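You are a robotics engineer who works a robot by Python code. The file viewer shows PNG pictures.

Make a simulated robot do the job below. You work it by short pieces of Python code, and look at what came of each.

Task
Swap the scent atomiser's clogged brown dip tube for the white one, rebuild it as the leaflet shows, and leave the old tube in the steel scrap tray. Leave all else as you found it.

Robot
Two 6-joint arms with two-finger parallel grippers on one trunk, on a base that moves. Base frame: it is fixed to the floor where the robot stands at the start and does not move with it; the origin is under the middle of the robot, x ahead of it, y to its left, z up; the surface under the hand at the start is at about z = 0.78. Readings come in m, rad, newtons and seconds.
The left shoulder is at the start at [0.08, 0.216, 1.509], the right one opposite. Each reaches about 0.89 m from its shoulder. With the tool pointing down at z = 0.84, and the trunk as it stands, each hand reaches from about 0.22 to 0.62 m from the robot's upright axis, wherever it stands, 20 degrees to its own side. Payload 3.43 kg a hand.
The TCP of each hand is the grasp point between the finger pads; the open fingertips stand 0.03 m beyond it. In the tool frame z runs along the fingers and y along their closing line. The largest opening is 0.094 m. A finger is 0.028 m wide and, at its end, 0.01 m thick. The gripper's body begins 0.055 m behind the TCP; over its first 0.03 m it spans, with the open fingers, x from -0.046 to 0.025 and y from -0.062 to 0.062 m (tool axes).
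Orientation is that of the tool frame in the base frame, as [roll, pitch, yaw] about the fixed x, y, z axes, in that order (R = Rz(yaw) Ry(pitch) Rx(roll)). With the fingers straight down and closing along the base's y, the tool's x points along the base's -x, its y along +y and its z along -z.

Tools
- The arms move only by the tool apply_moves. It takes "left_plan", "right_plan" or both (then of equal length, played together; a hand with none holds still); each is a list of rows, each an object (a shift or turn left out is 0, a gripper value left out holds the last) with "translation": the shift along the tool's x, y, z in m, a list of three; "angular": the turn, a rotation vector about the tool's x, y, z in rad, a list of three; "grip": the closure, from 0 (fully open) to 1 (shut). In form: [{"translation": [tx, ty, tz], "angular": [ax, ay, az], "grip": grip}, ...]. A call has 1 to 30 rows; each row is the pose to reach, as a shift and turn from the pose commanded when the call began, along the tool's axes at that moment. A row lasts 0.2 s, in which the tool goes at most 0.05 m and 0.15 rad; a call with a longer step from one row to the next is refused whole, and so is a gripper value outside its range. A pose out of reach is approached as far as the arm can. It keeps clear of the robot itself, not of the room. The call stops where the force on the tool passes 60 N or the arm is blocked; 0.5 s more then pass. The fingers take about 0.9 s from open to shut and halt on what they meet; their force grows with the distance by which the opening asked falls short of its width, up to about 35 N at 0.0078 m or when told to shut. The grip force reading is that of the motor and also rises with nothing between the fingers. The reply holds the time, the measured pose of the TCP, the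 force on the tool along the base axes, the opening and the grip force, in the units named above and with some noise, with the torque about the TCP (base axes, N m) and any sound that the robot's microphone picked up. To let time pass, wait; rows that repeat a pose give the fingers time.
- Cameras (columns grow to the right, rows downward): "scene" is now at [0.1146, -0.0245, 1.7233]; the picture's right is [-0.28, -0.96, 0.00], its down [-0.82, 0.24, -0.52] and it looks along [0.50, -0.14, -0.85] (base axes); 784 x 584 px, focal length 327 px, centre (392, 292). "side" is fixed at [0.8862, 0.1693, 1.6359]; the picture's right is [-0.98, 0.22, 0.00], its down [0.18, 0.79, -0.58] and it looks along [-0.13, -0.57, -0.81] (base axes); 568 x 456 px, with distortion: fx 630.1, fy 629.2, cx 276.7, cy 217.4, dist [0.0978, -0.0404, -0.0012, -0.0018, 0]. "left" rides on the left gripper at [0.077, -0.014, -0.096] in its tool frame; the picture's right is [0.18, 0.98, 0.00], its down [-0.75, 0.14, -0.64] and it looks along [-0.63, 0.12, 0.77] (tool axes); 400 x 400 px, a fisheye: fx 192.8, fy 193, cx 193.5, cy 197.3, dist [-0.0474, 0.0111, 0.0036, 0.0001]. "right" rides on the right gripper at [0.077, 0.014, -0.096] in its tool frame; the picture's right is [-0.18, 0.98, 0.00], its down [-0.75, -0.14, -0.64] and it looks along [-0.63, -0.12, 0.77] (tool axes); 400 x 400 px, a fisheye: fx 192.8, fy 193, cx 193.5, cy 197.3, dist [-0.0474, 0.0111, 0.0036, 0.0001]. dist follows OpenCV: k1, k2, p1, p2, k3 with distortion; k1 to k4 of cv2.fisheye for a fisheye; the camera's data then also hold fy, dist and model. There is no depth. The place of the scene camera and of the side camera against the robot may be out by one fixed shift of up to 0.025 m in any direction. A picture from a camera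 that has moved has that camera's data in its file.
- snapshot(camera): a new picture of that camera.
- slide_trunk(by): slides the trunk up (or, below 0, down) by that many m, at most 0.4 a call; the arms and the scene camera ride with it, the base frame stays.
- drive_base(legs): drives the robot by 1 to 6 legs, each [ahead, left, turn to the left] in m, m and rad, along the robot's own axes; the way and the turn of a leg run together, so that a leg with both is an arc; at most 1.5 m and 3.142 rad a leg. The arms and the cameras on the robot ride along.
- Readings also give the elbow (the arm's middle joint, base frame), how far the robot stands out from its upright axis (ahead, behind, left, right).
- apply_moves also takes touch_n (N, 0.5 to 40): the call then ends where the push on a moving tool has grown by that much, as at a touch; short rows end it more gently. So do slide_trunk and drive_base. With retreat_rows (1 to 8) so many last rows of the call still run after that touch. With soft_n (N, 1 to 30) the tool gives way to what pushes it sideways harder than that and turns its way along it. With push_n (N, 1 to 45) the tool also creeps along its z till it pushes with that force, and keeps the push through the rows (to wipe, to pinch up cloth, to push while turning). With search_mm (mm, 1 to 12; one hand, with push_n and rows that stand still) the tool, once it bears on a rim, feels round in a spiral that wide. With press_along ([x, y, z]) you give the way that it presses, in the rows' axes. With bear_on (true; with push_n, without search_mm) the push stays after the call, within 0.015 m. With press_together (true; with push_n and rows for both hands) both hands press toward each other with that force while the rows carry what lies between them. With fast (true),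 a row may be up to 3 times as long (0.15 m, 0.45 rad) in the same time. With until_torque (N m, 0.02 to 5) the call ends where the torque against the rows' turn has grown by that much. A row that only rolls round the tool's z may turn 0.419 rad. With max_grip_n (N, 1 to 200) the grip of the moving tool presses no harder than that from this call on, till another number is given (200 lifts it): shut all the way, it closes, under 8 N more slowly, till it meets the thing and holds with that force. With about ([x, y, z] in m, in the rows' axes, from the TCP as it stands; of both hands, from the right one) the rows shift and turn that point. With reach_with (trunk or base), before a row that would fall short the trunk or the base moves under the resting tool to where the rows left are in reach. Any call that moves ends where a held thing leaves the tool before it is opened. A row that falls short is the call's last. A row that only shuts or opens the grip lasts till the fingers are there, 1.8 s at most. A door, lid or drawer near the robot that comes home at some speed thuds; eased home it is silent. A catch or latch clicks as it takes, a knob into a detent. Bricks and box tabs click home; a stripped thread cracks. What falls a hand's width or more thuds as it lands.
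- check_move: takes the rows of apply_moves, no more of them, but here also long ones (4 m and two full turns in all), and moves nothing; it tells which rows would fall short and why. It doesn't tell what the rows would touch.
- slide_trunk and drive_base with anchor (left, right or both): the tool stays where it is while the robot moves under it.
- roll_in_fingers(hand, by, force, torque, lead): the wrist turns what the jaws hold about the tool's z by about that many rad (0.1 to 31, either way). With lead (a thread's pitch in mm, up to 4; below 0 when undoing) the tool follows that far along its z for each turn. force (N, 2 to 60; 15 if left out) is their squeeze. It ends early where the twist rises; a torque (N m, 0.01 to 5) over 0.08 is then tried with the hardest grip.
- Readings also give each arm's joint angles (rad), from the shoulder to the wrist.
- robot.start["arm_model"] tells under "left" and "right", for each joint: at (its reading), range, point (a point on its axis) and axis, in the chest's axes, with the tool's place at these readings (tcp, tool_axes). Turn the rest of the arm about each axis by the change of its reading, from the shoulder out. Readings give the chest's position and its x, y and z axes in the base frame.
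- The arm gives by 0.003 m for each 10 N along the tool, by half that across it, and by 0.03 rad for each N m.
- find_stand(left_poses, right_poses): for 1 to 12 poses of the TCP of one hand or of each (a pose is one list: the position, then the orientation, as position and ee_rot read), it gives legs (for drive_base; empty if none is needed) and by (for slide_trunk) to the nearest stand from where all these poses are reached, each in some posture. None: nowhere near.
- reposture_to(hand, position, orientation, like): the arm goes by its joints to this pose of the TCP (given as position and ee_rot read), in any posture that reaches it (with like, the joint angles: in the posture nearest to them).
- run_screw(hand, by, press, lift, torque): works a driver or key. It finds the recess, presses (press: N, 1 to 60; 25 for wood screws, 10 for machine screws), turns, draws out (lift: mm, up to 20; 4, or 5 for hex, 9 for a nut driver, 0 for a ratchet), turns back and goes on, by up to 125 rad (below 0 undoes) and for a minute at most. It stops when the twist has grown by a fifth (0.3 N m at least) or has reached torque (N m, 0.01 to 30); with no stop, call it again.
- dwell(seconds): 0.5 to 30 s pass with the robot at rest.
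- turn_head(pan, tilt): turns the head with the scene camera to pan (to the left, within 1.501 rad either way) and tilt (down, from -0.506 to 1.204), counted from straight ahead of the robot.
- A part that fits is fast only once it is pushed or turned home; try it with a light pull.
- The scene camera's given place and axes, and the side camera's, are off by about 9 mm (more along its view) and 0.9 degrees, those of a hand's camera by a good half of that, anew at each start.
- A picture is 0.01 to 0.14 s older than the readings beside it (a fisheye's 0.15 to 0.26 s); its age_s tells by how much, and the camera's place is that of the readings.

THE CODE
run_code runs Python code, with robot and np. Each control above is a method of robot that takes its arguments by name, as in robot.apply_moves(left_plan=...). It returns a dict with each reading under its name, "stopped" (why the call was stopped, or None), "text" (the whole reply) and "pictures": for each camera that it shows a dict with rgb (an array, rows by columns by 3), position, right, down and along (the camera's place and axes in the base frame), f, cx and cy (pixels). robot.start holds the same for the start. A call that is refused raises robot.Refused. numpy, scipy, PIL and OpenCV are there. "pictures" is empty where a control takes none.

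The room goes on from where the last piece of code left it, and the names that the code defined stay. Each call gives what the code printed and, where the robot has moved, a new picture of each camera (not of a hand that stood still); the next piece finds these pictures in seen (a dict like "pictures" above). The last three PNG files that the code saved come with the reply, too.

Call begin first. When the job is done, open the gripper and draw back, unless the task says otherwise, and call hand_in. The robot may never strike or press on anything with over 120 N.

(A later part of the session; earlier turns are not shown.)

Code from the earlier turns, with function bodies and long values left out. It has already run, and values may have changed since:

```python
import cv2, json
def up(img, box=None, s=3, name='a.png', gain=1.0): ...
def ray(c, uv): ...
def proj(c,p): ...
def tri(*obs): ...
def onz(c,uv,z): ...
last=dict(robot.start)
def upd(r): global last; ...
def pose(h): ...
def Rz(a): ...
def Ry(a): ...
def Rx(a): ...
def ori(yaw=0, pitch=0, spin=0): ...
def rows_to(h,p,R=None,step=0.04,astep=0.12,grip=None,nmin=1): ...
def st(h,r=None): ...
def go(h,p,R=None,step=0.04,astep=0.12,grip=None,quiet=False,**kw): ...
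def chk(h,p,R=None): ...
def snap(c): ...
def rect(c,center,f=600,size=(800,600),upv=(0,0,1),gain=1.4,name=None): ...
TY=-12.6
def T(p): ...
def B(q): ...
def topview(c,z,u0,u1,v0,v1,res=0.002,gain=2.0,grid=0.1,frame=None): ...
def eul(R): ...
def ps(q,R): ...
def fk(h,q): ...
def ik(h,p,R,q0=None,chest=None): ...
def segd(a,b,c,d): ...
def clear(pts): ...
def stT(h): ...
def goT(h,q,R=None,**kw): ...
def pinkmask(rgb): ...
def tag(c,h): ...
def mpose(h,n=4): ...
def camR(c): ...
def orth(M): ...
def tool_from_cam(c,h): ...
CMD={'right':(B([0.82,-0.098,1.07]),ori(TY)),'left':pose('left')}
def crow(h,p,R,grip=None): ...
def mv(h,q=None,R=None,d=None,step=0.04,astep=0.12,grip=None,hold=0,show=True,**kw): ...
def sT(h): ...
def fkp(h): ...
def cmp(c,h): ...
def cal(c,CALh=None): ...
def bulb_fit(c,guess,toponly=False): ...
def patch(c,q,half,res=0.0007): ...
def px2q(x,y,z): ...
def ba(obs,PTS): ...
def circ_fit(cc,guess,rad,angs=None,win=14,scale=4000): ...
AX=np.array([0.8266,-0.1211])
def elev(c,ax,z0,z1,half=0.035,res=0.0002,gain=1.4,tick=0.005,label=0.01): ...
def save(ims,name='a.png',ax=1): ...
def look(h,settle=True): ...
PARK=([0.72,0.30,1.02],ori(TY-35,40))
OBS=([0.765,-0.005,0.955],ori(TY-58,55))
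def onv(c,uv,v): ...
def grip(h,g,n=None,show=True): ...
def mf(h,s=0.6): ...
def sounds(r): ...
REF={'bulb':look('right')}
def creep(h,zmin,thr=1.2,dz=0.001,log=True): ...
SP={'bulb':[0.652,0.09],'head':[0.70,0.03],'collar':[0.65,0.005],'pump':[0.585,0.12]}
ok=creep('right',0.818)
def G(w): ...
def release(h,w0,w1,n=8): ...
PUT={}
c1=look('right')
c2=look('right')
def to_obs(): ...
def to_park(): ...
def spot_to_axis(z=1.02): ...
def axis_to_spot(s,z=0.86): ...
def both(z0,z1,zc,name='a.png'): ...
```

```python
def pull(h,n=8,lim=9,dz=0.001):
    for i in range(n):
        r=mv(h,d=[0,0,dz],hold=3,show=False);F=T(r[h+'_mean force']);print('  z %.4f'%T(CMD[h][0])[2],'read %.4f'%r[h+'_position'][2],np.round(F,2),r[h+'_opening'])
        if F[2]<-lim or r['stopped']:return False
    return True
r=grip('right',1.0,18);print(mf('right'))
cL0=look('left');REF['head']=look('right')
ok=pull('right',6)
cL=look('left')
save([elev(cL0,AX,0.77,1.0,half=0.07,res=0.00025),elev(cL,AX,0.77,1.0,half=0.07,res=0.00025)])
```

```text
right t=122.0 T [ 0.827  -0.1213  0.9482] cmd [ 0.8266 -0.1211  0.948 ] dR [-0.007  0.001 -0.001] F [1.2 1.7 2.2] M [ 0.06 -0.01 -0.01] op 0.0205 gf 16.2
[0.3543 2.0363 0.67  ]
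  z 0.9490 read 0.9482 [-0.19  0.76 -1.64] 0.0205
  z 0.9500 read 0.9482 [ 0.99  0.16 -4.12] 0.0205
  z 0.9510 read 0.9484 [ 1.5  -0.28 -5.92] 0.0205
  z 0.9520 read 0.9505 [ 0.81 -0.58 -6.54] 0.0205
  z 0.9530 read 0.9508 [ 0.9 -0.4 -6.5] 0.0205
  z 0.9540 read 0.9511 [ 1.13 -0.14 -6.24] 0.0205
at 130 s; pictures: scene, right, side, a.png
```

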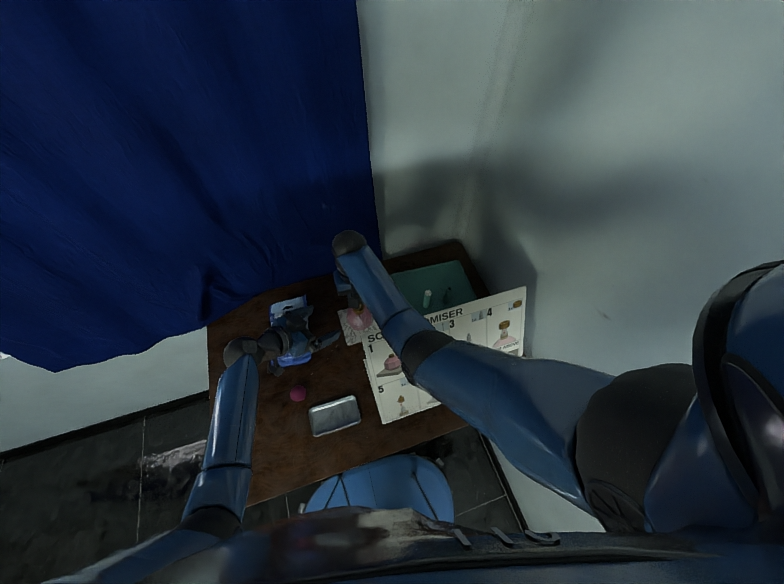

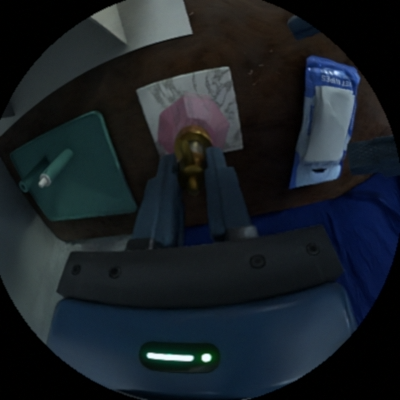

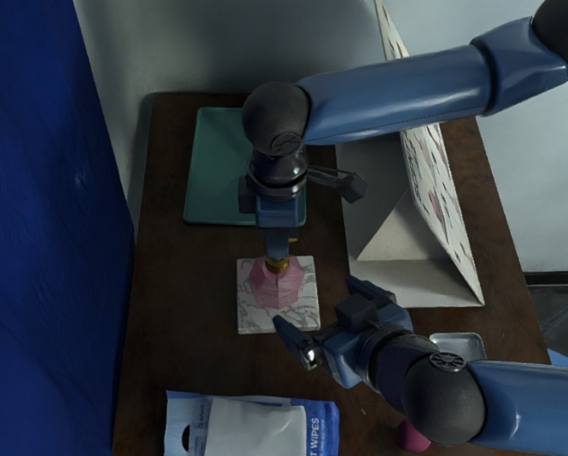

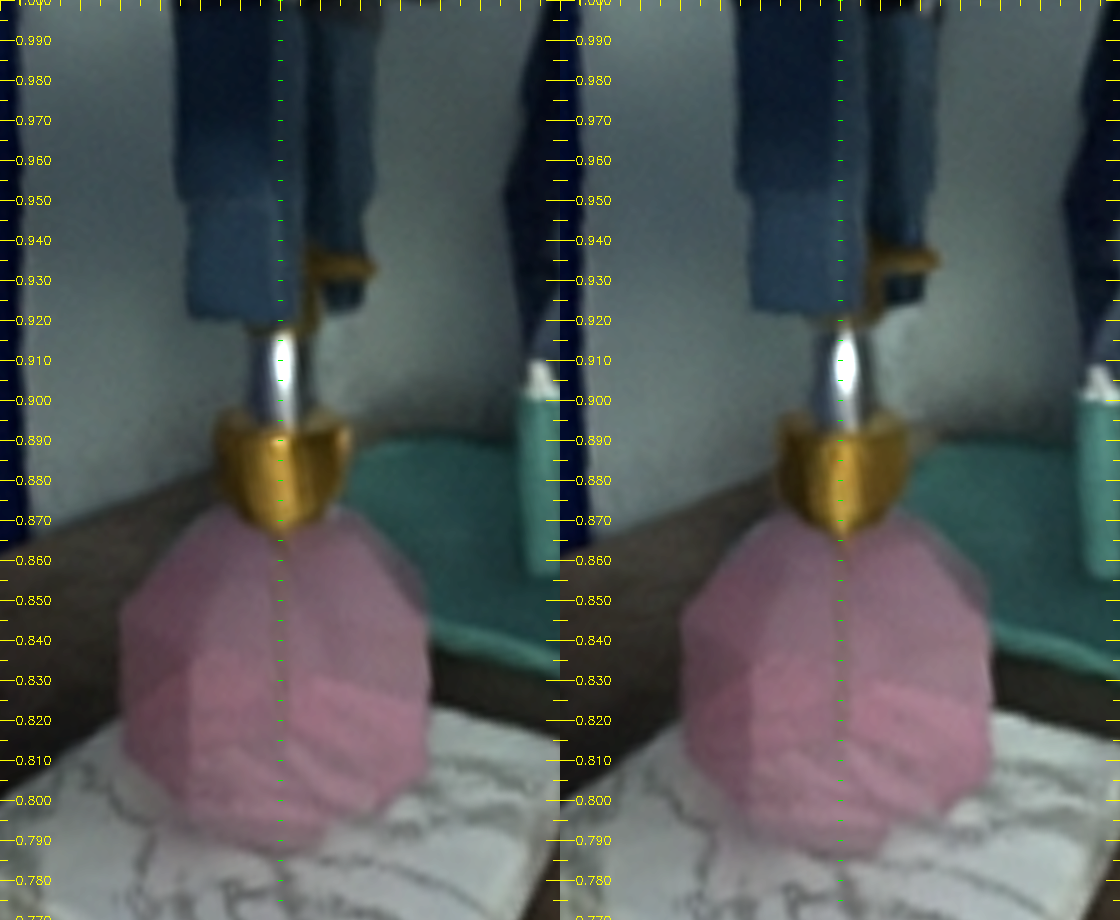

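```python
ok=pull('right',4,dz=0.0015)
cL=look('left')
save([elev(cL0,AX,0.77,1.0,half=0.07,res=0.00025),elev(cL,AX,0.77,1.0,half=0.07,res=0.00025)])
```

```text
[('heard', 'pop')]
  z 0.9555 read 0.9563 [ 0.85 -0.68 -0.63] 0.0205
  z 0.9570 read 0.9583 [-0.43 -0.34 -0.53] 0.0205
  z 0.9585 read 0.9576 [ 0.    0.   -0.32] 0.0205
  z 0.9600 read 0.9609 [-0.14 -0.05  0.07] 0.0205
at 134 s; pictures: scene, right, side, a.png
```

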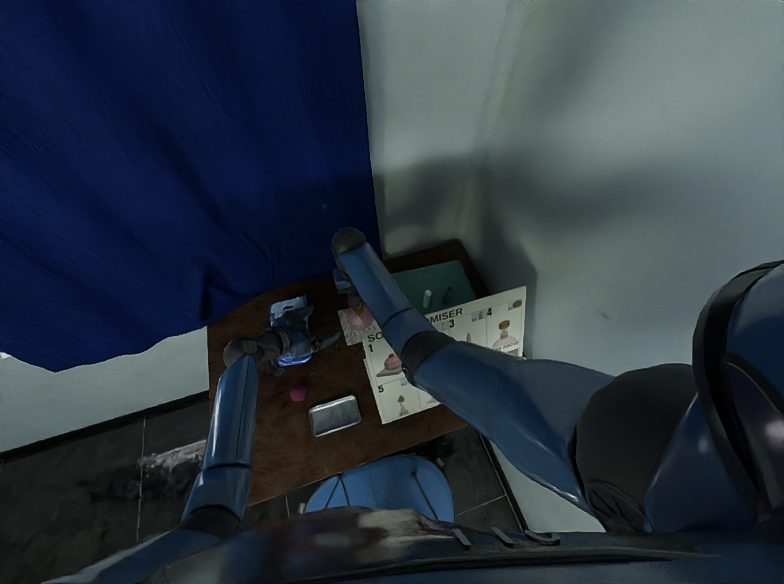

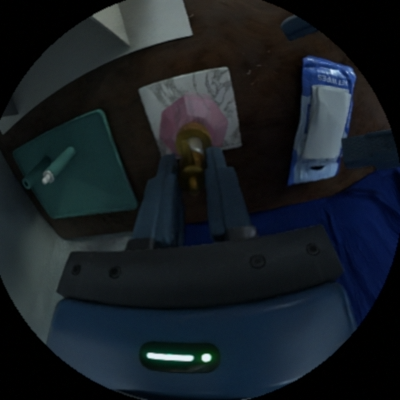

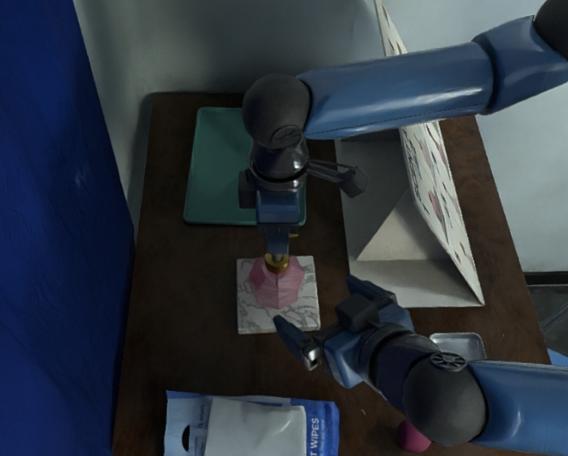

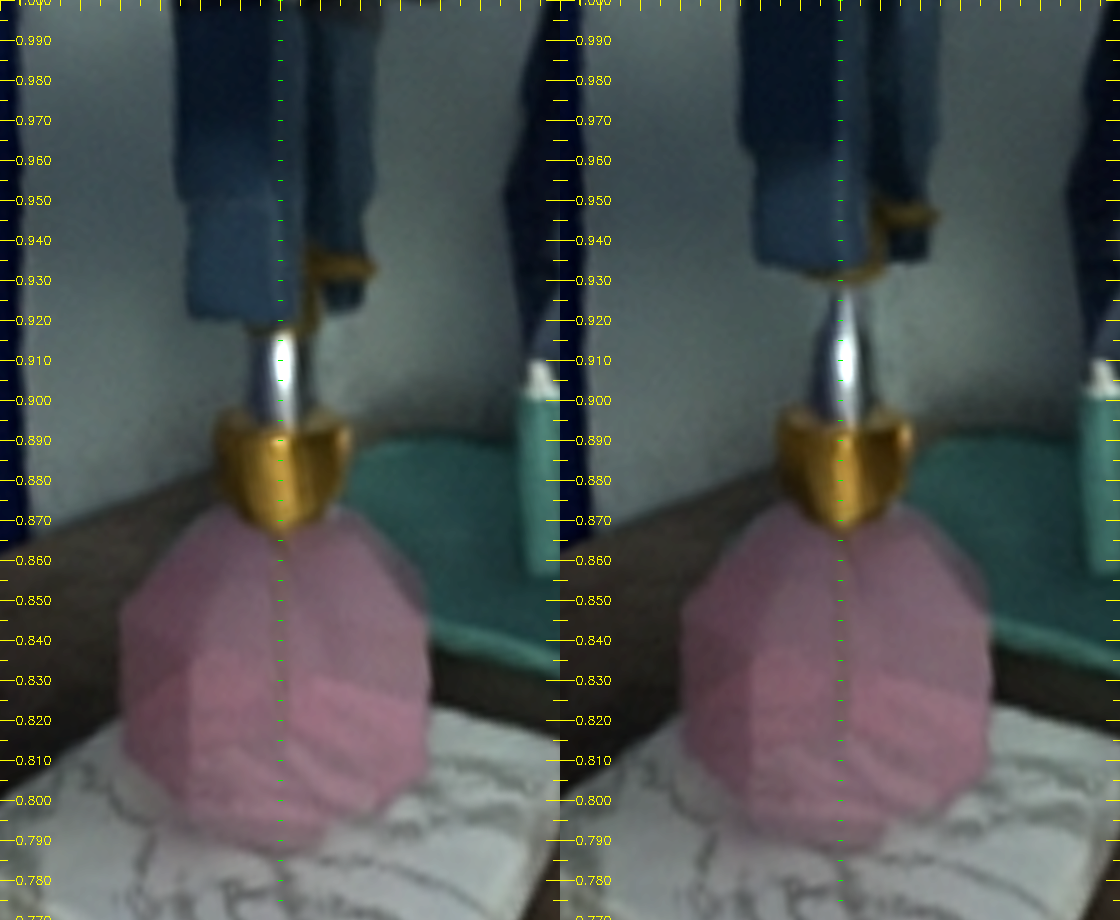

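```python
mv('right',[AX[0],AX[1],0.975],step=0.005)
cL=look('left');REF['head_up']=look('right');REF['head_upL']=cL
save([elev(cL,AX,0.86,1.0,half=0.05)])
to_park()
SP['head']=[0.706,0.022];SP['collar']=[0.646,-0.003]
print(robot.check_move(right_plan=[crow('right',B([0.78,0.02,1.02]),ori(TY)),crow('right',B([*SP['head'],0.95]),ori(TY)),crow('right',B([*SP['head'],0.808]),ori(TY))])['text'])
axis_to_spot(SP['head'],0.87)
```

```text
right t=134.6 T [ 0.8263 -0.1214  0.9743] cmd [ 0.8266 -0.1211  0.975 ] dR [-0.005  0.    -0.001] F [-0.4  0.4  0.3] M [ 0.   -0.01  0.01] op 0.0205 gf 16.2
left t=138.3 T [0.7201 0.3    1.0202] cmd [0.72 0.3  1.02] dR [ 0.001 -0.001 -0.   ] F [-0.1 -0.2 -0.9] M [0.01 0.   0.01] op 0.0939 gf 0.0
every row is in reach
right t=143.4 T [0.706  0.0234 0.8731] cmd [0.706 0.022 0.87 ] dR [-0.008 -0.001 -0.001] F [ 0.5  0.7 -1. ] M [-0.03 -0.03  0.03] op 0.0205 gf 16.1
at 143 s; pictures: scene, right, left, side, a.png
```

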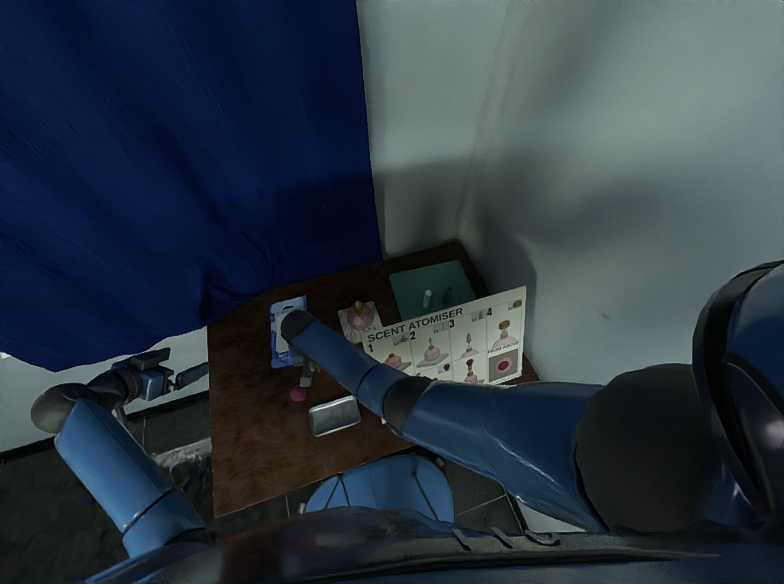

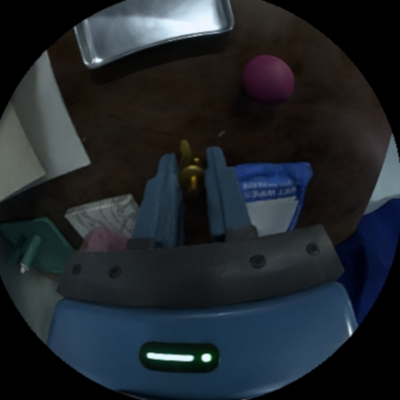

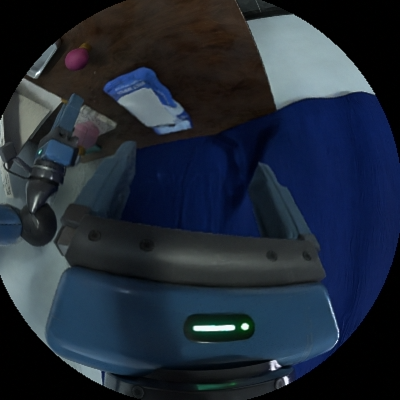

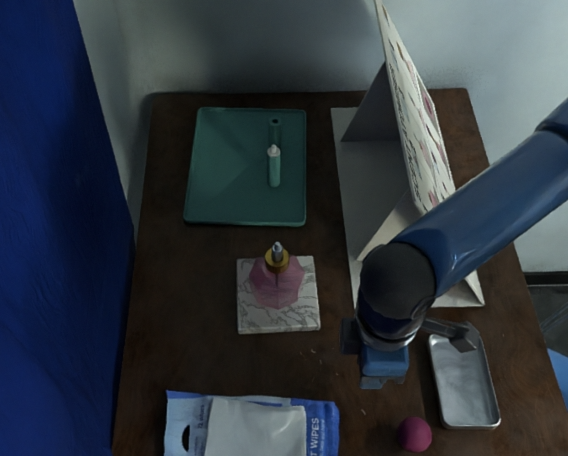

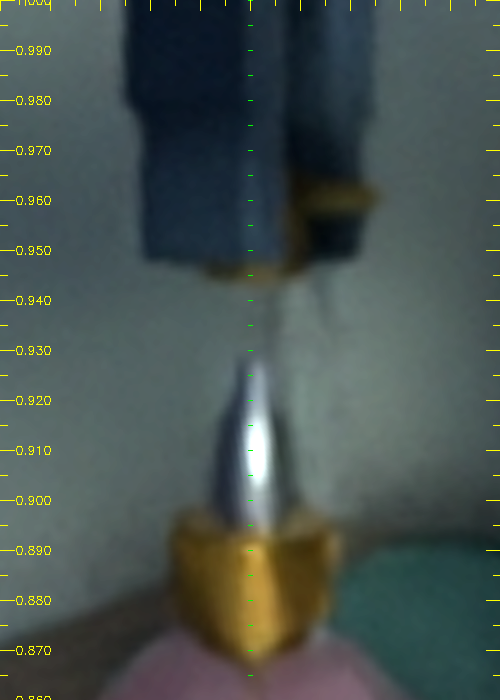

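```python
def putdown(name,zexp,w0,w1,rise=0.05):
    mv('right',[*SP[name],zexp+0.004],step=0.008,touch_n=4,hold=1)
    if last['stopped']: return False
    if not creep('right',zexp-0.005): print('no touch');return False
    F=T(last['right_mean force'])[2]
    mv('right',d=[0,0,max(0,(F-0.8))*0.0003],hold=2,show=False)
    PUT[name]=(T(CMD['right'][0]),look('right'))
    release('right',w0,w1)
    c1=look('right')
    mv('right',d=[0,0,rise],step=0.015)
    c2=look('right');PUT[name+'_open']=c1;PUT[name+'_above']=c2
    up(np.hstack([c['rgb'][95:225,130:260] for c in (PUT[name][1],c1,c2)]),None,4,'a.png',1.6)
    return True
putdown('head',0.813,0.0205,0.04)
```

```text
right t=146.0 T [0.7065 0.0221 0.8178] cmd [0.706 0.022 0.817] dR [-0.008 -0.001 -0.001] F [-0.   0.1 -0.8] M [-0.03 -0.01  0.  ] op 0.0205 gf 16.4
  z 0.8160 read 0.8167 [ 0.36 -0.1  -0.06] 0.0205
  z 0.8150 read 0.8143 [ 0.27  0.2  -0.55] 0.0205
  z 0.8140 read 0.8140 [ 0.25  0.29 -0.1 ] 0.0205
  z 0.8130 read 0.8143 [-0.39 -0.06  0.08] 0.0205
  z 0.8120 read 0.8143 [-1.45 -0.49  3.71] 0.0205
right t=154.4 T [0.7071 0.023  0.8121] cmd [0.706  0.022  0.8129] dR [-0.002  0.002 -0.   ] F [ 0.5 -0.7 -0.8] M [-0.02  0.01  0.04] op 0.0396 gf 0.1
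right t=156.1 T [0.7072 0.0221 0.8622] cmd [0.706  0.022  0.8629] dR [-0.002  0.    -0.   ] F [-0.3  0.9 -0.6] M [-0.   -0.03  0.  ] op 0.0396 gf 0.0
at 157 s; pictures: scene, right, side, a.png
```

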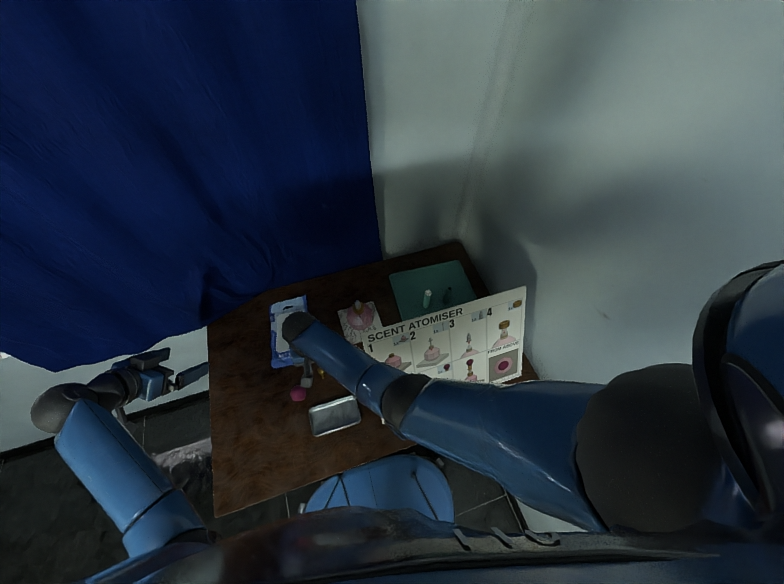

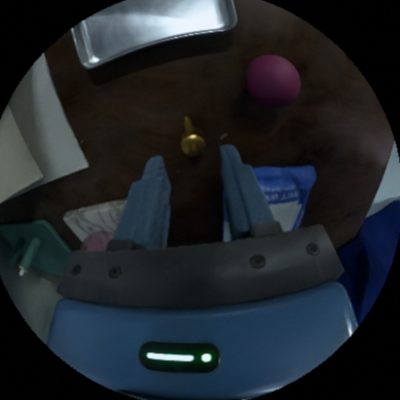

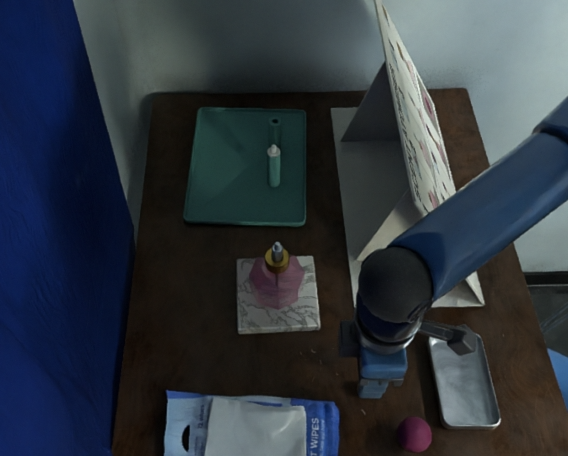

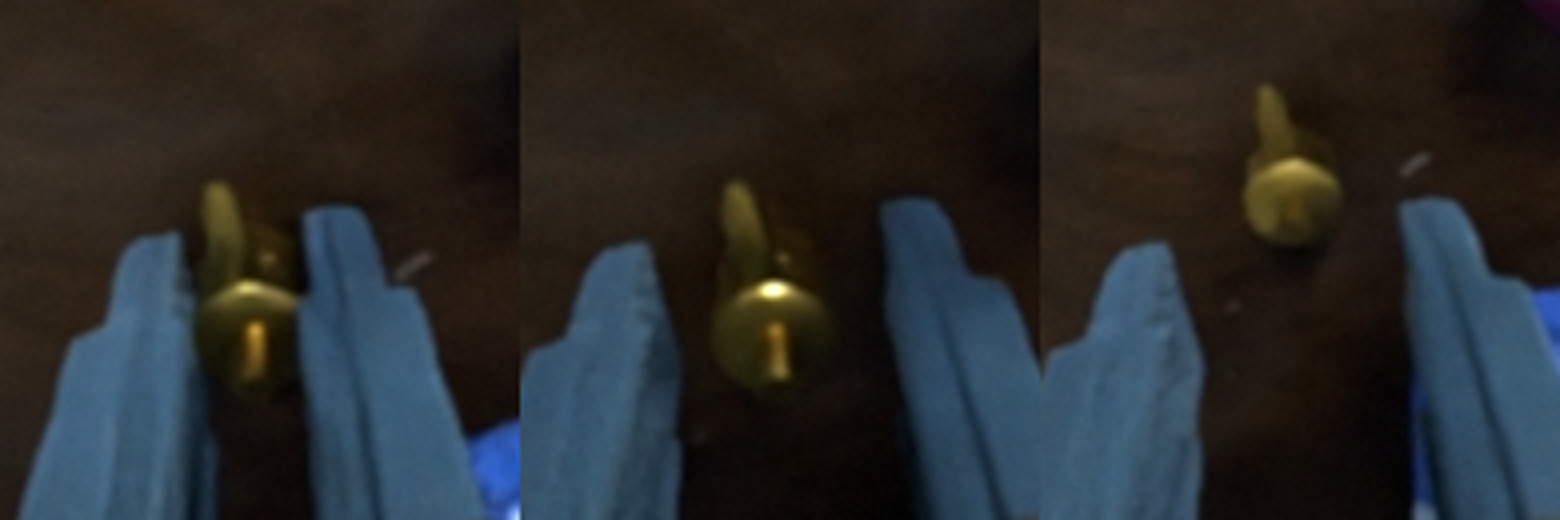

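```python
spot_to_axis();to_obs()
mv('right',[AX[0],AX[1],0.94],step=0.02,grip=G(0.055),hold=1)
mv('right',[AX[0],AX[1],0.907],step=0.008,hold=1,touch_n=5)
cR,cL=both(0.84,0.98,0.885)
```

```text
right t=161.2 T [ 0.8266 -0.1203  1.019 ] cmd [ 0.8266 -0.1211  1.02  ] dR [-0.002  0.002 -0.   ] F [-0.7 -0.3 -0.4] M [0.02 0.   0.03] op 0.0396 gf 0.0
left t=164.0 T [ 0.7662 -0.0042  0.9545] cmd [ 0.765 -0.005  0.955] dR [-0.002  0.002 -0.001] F [ 0.2 -0.2  0.3] M [ 0.03  0.02 -0.02] op 0.0939 gf 0.0
right t=165.9 T [ 0.8264 -0.1198  0.9424] cmd [ 0.8266 -0.1211  0.94  ] dR [-0.002  0.002 -0.   ] F [-0.3 -0.8  0.2] M [-0.01 -0.01  0.01] op 0.0549 gf 0.1
right t=167.6 T [ 0.8263 -0.1221  0.9083] cmd [ 0.8266 -0.1211  0.907 ] dR [-0.002  0.002 -0.   ] F [-0.3  0.4 -0.1] M [-0.    0.01 -0.02] op 0.0549 gf 0.1
at 168 s; pictures: scene, right, left, side, a.png
```

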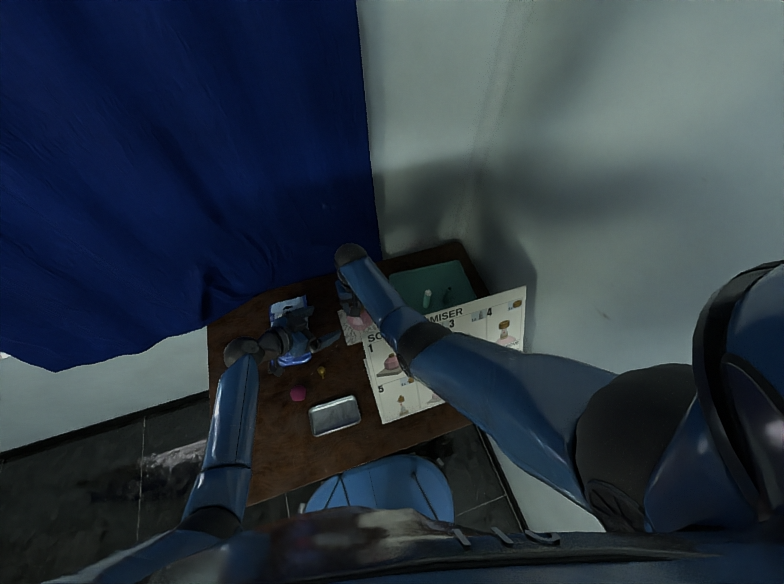

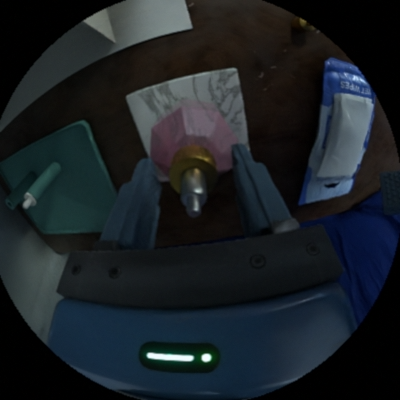

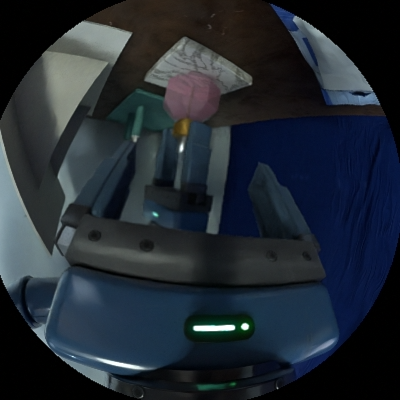

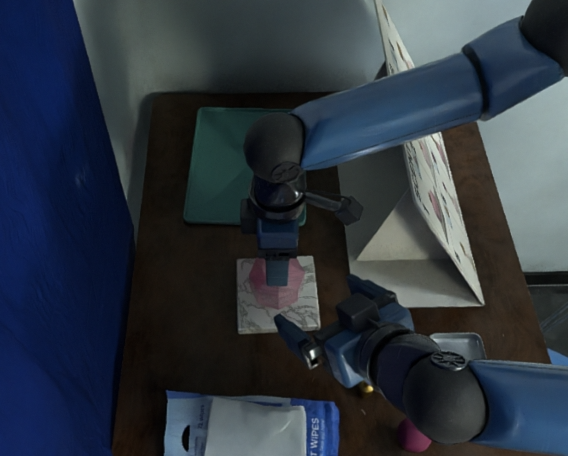

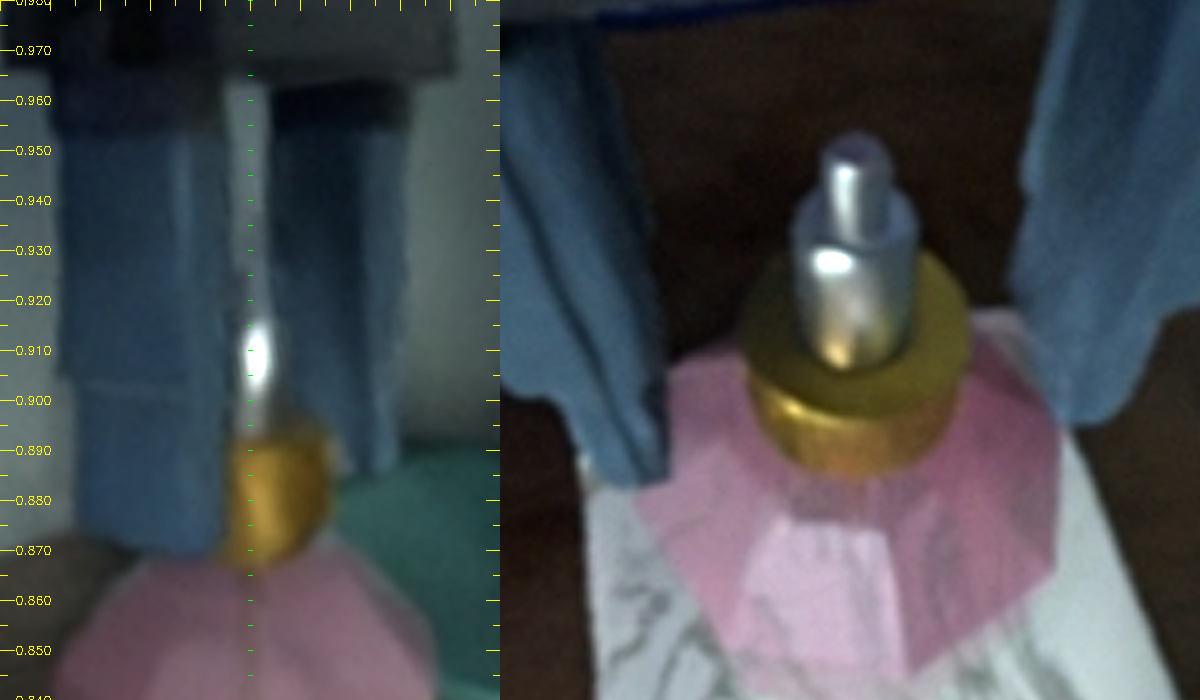

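```python
r=grip('right',1.0,18);print(mf('right'))
cL0=look('left');REF['collar']=look('right');S0b=snap('side')
ok=pull('right',5,lim=7.5)
cL=look('left')
save([elev(cL0,AX,0.75,0.95,half=0.08,res=0.00025),elev(cL,AX,0.75,0.95,half=0.08,res=0.00025)])
```

```text
right t=170.1 T [ 0.8262 -0.1223  0.9078] cmd [ 0.8266 -0.1211  0.907 ] dR [-0.003  0.003 -0.002] F [-0.8 -0.1 -0.1] M [ 0.03 -0.05  0.  ] op 0.0328 gf 16.6
[-0.6757 -0.0486 -0.32  ]
  z 0.9080 read 0.9078 [-1.2  -1.49 -0.3 ] 0.0328
  z 0.9090 read 0.9078 [-1.93 -2.13  0.22] 0.0328
  z 0.9100 read 0.9078 [-1.28 -2.09 -4.96] 0.0328
  z 0.9110 read 0.9078 [-1.62 -2.37 -4.96] 0.0328
  z 0.9120 read 0.9083 [-1.02 -1.06 -6.17] 0.0328
at 177 s; pictures: scene, right, side, a.png
```

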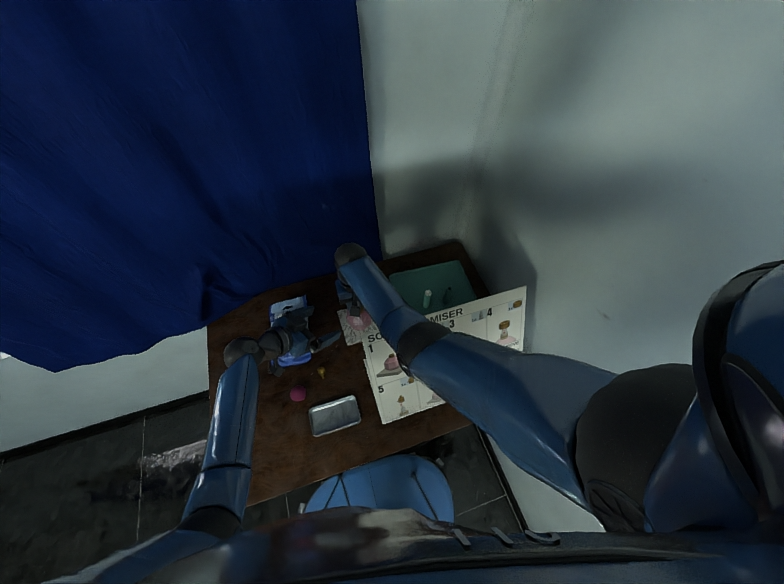

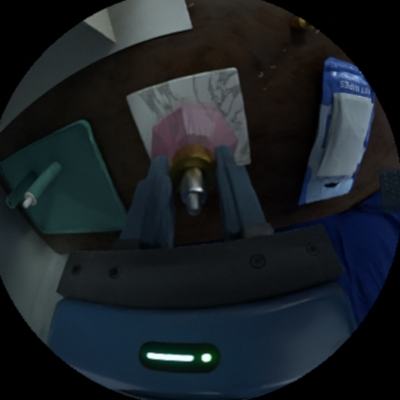

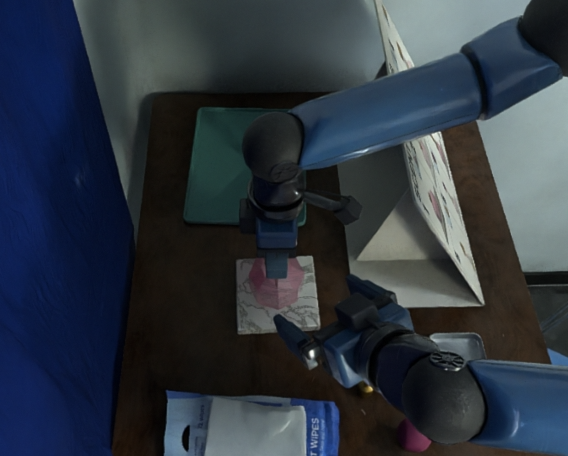

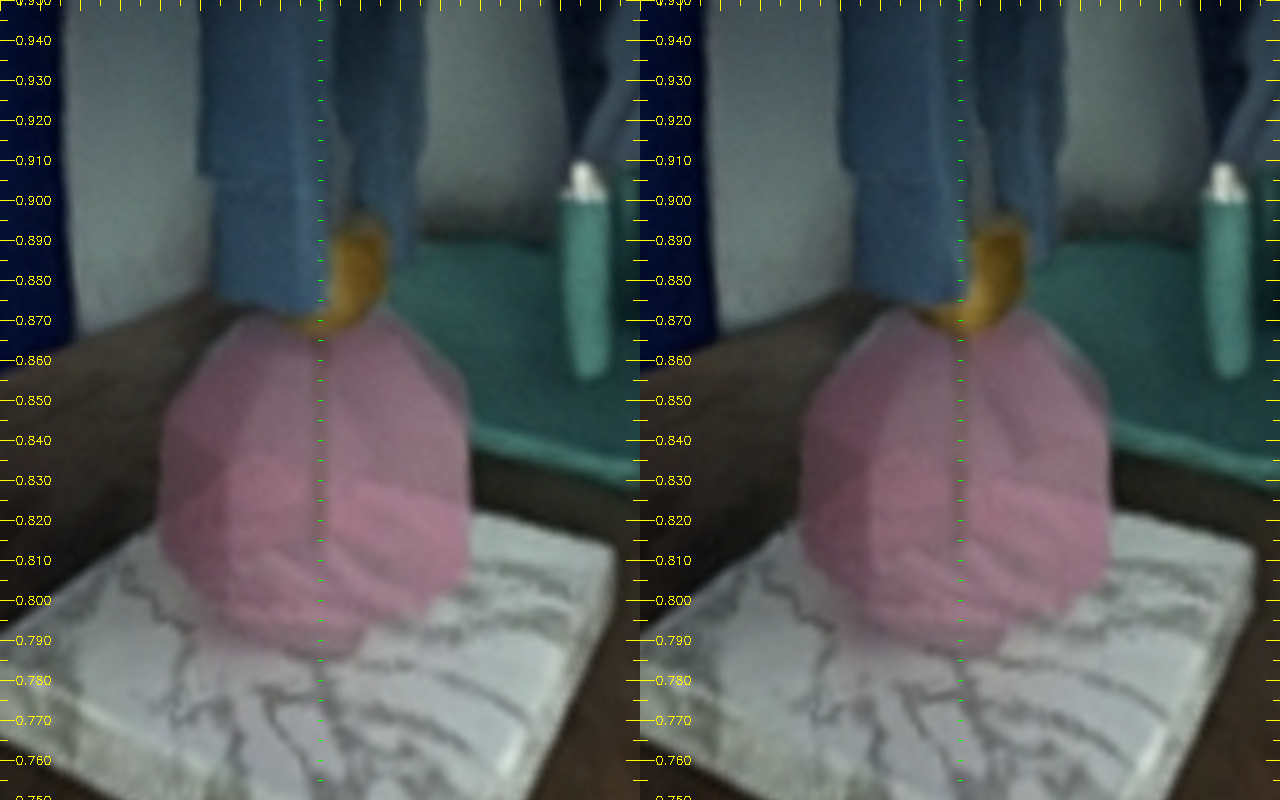

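```python
ok=pull('right',3,lim=10)
cL=look('left')
save([elev(cL0,AX,0.75,0.95,half=0.08,res=0.00025),elev(cL,AX,0.75,0.95,half=0.08,res=0.00025)])
def shift(a,b,box):
    x0,y0,x1,y1=box
    A=cv2.cvtColor(a['rgb'],cv2.COLOR_RGB2GRAY).astype(np.float32);Bb=cv2.cvtColor(b['rgb'],cv2.COLOR_RGB2GRAY).astype(np.float32)
    W=np.array([[1,0,x0],[0,1,y0]],np.float32)
    cc,W=cv2.findTransformECC(A[y0:y1,x0:x1],Bb,W,cv2.MOTION_TRANSLATION,(3,100,1e-5),None,3)
    return np.round([W[0,2]-x0,W[1,2]-y0,cc],2)
print(shift(cL0,cL,(150,38,250,80)), shift(cL0,cL,(300,30,370,100)))
```

```text
z 0.9130 read 0.9104 [-1.1   0.86 -9.9 ] 0.0328
  z 0.9140 read 0.9113 [-0.1   0.25 -9.61] 0.0328
  z 0.9150 read 0.9132 [ 0.81  0.01 -9.67] 0.0328
[-0.34  0.15  1.  ] [-0.09  0.01  1.  ]
at 180 s; pictures: scene, right, side, a.png
```

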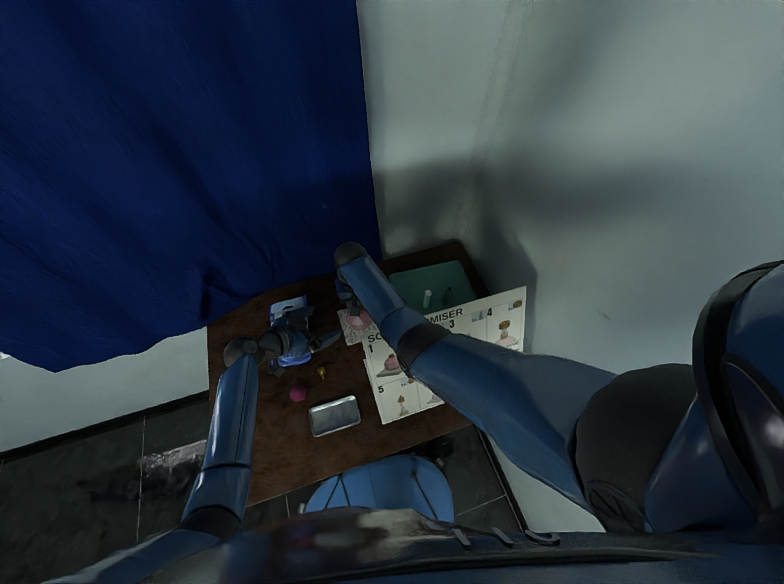

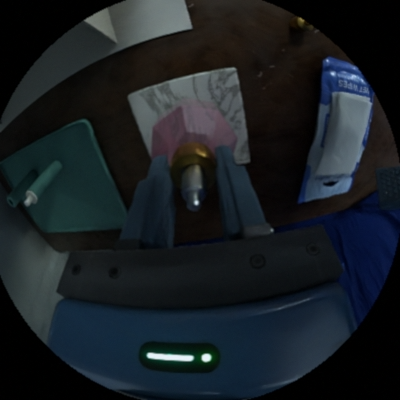

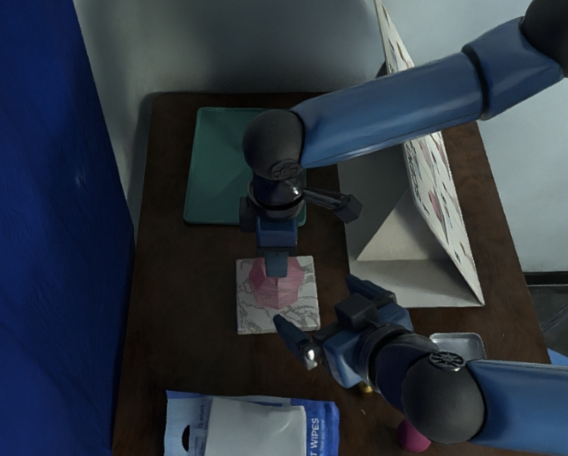

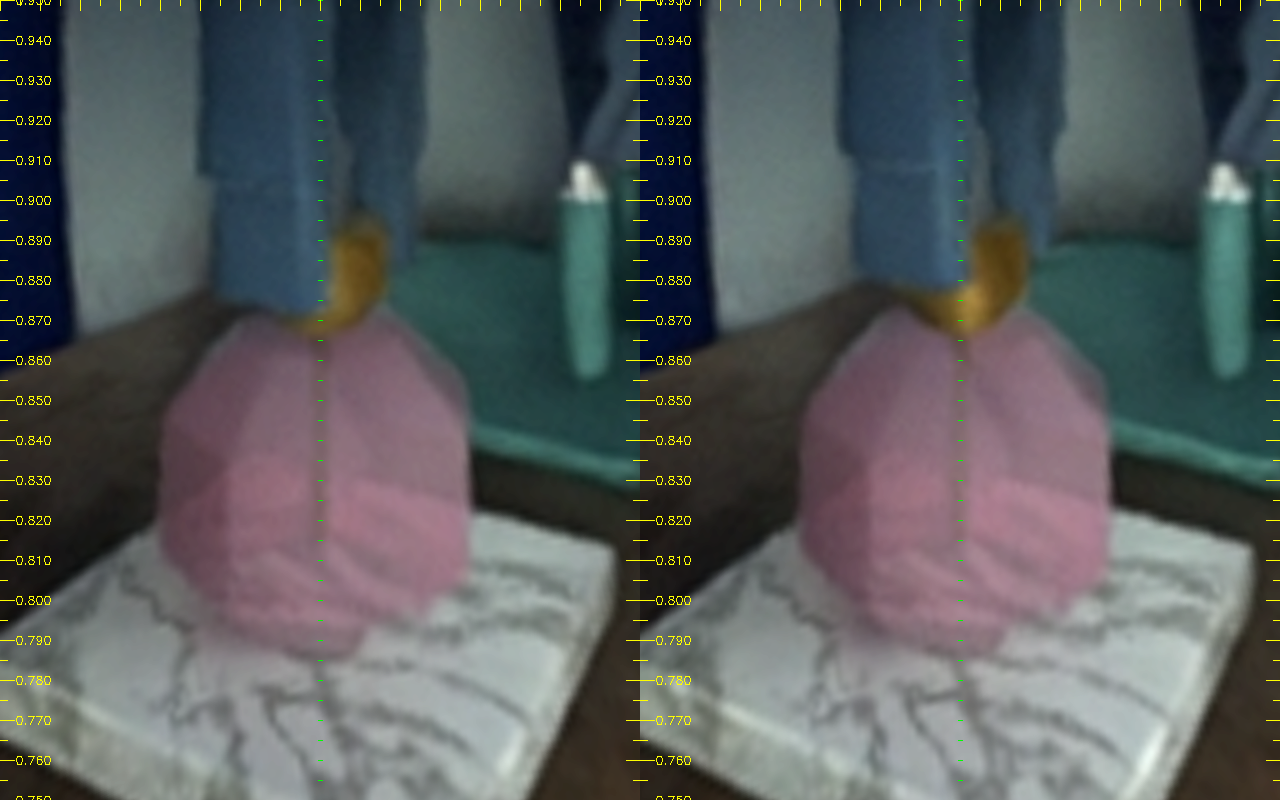

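```python
mv('right',d=[0,0,-0.003],hold=2)
release('right',0.0328,0.045,n=4)
mv('right',[AX[0],AX[1]-0.0002,0.9065],step=0.003,hold=2)
r=grip('right',1.0,25);print(mf('right'))
cL1=look('left');c0=look('right');print(shift(cL0,cL1,(150,38,250,80)))
yaw=0
for i in range(6):
    yaw+=2
    r=mv('right',R=ori(TY+yaw),hold=3,show=False)
    print(yaw,np.round(T(r['right_mean force']),2),r['right_moment'],r['right_position'][2],r['right_opening'],r['right_ee_rot'][2])
    if i%2==1:
        cL=look('left',settle=False);s_=shift(cL1,cL,(150,38,250,80));print('   base shift',s_)
        if abs(s_[0])>1: break
cR=look('right')
save([elev(cL1,AX,0.75,0.95,half=0.08,res=0.00025),elev(cL,AX,0.75,0.95,half=0.08,res=0.00025)])
```

```text
right t=180.6 T [ 0.8275 -0.1204  0.9133] cmd [ 0.8266 -0.1211  0.912 ] dR [-0.003  0.004  0.001] F [-0.3 -0.7 -1.6] M [-0.03 -0.04  0.  ] op 0.0328 gf 16.7
right t=182.3 T [ 0.8278 -0.1202  0.9132] cmd [ 0.8266 -0.1211  0.912 ] dR [-0.003  0.004  0.001] F [-1.  -0.2 -0.1] M [ 0.   -0.02 -0.02] op 0.0444 gf 0.0
right t=183.1 T [ 0.8285 -0.1213  0.9076] cmd [ 0.8266 -0.1213  0.9065] dR [-0.003  0.004  0.001] F [0.8 0.3 0.2] M [-0.03 -0.02 -0.02] op 0.0444 gf 0.1
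right t=184.9 T [ 0.8289 -0.1212  0.9074] cmd [ 0.8266 -0.1213  0.9065] dR [-0.003  0.004  0.001] F [ 2.2 -0.3  1.9] M [-0.02 -0.03  0.01] op 0.0324 gf 19.5
[ 1.8635 -0.9565  1.26  ]
[0.18 0.01 1.  ]
2 [ 2.16 -1.16  1.21] [0.0, 0.02, -0.03] 0.9074 0.0324 2.957
4 [ 2.82 -0.68  1.13] [0.02, -0.01, -0.03] 0.9074 0.0324 2.99
   base shift [-0.05  0.    1.  ]
6 [3.01 0.36 0.86] [-0.03, 0.01, -0.05] 0.9075 0.0324 3.024
8 [2.93 1.02 0.96] [-0.07, -0.01, -0.07] 0.9075 0.0324 3.057
   base shift [-0.26  0.06  1.  ]
10 [3.21 1.09 0.75] [-0.08, 0.0, -0.06] 0.9075 0.0324 3.092
12 [3.27 1.42 0.68] [0.02, -0.02, -0.04] 0.9075 0.0324 3.134
   base shift [-0.25  0.06  1.  ]
at 192 s; pictures: scene, right, side, a.png
```

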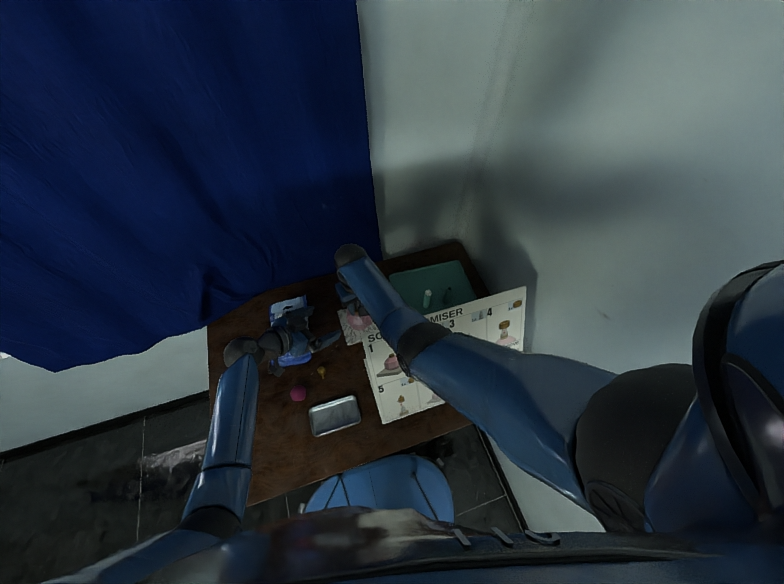

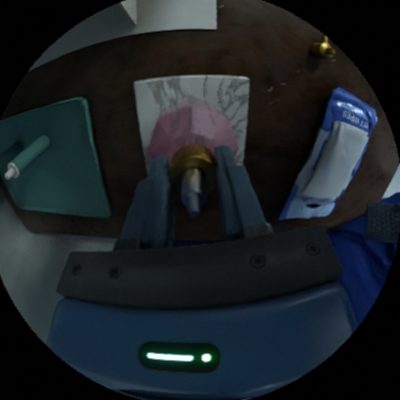

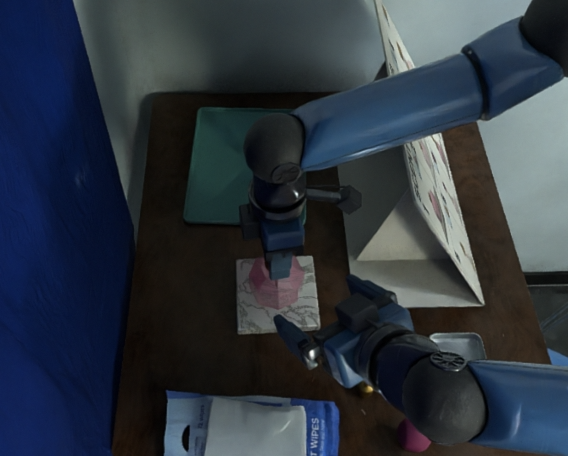

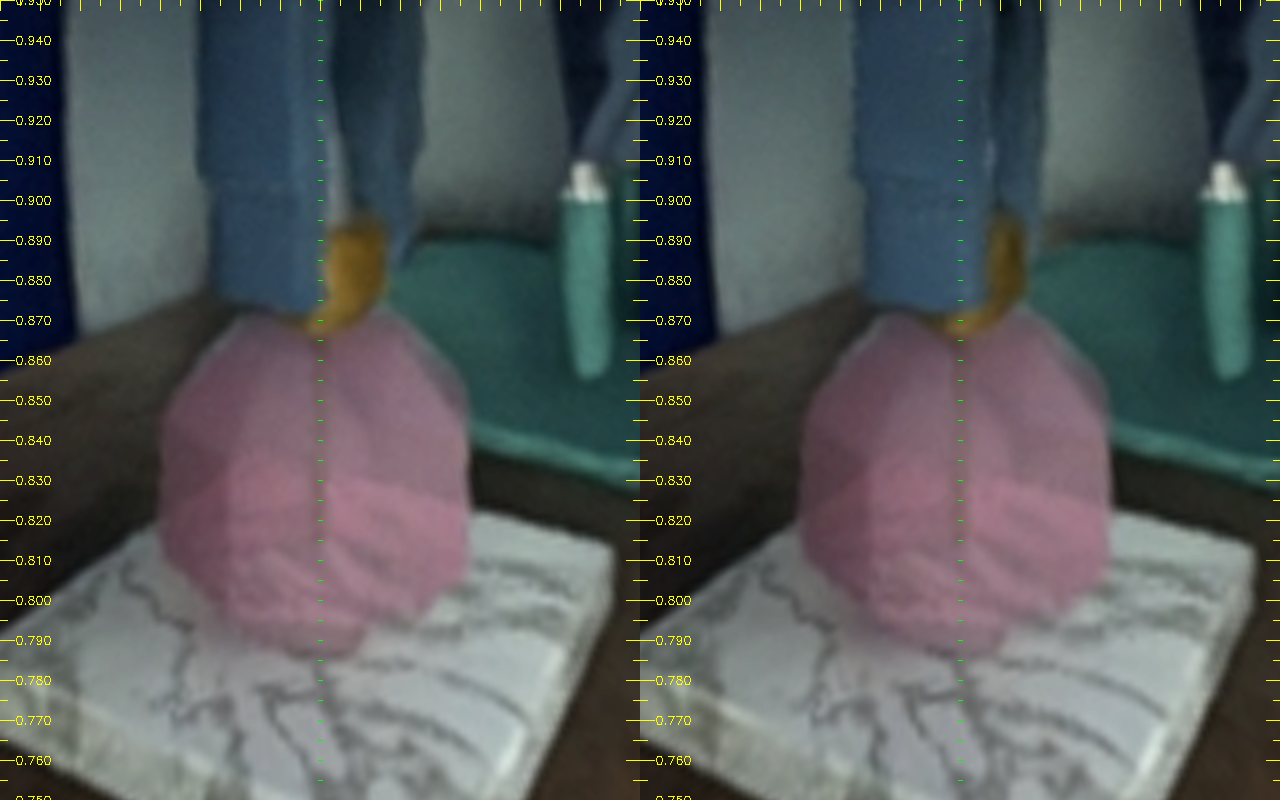

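```python
mv('right',d=[0.0004,0.0001,0],hold=2)
def turn(dy,n,dz=0,tq=0.15):
    global yaw
    for i in range(n):
        yaw+=dy
        r=mv('right',R=ori(TY+yaw),d=[0,0,dz],astep=0.06,hold=3,show=False,until_torque=tq)
        print(yaw,'z %.4f'%T(CMD['right'][0])[2],np.round(T(r['right_mean force']),2),r['right_moment'],T(r['right_position']),r['right_opening'])
        if r['stopped']:
            R=pose('right')[1];yaw=np.degrees(np.arctan2(-R[1,0],-R[0,0]))-TY;print('yaw now',yaw);break
turn(10,8)
cL=look('left');print('   base shift',shift(cL1,cL,(150,38,250,80)))
save([elev(cL1,AX,0.82,0.95,half=0.05,res=0.0002),elev(cL,AX,0.82,0.95,half=0.05,res=0.0002)])
```

```text
right t=193.1 T [ 0.8287 -0.121   0.9075] cmd [ 0.827  -0.1212  0.9065] dR [ 0.003 -0.004 -0.003] F [3.6 1.6 1.7] M [-0.09 -0.06 -0.04] op 0.0324 gf 19.3
22 z 0.9065 [0.75 1.45 1.2 ] [-0.02, -0.03, 0.01] [ 0.8287 -0.1209  0.9076] 0.0324
32 z 0.9065 [2.82 0.96 1.27] [0.04, 0.0, -0.01] [ 0.8286 -0.121   0.9076] 0.0324
42 z 0.9065 [1.2  2.57 1.21] [0.01, -0.03, -0.05] [ 0.8285 -0.1209  0.9077] 0.0324
52 z 0.9065 [2.48 2.03 2.83] [0.03, 0.0, -0.05] [ 0.8284 -0.1209  0.9078] 0.0324
62 z 0.9065 [0.66 3.09 0.98] [0.02, -0.05, -0.03] [ 0.8284 -0.1208  0.9078] 0.0324
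72 z 0.9065 [0.92 2.99 1.58] [0.02, -0.08, -0.01] [ 0.8283 -0.1208  0.9079] 0.0324
82 z 0.9065 [1.04 2.56 1.21] [0.02, -0.01, -0.01] [ 0.8282 -0.1208  0.908 ] 0.0324
92 z 0.9065 [1.2  2.82 1.47] [-0.02, -0.03, -0.01] [ 0.8282 -0.1208  0.9081] 0.0324
   base shift [-0.18  0.1   1.  ]
at 204 s; pictures: scene, right, side, a.png
```

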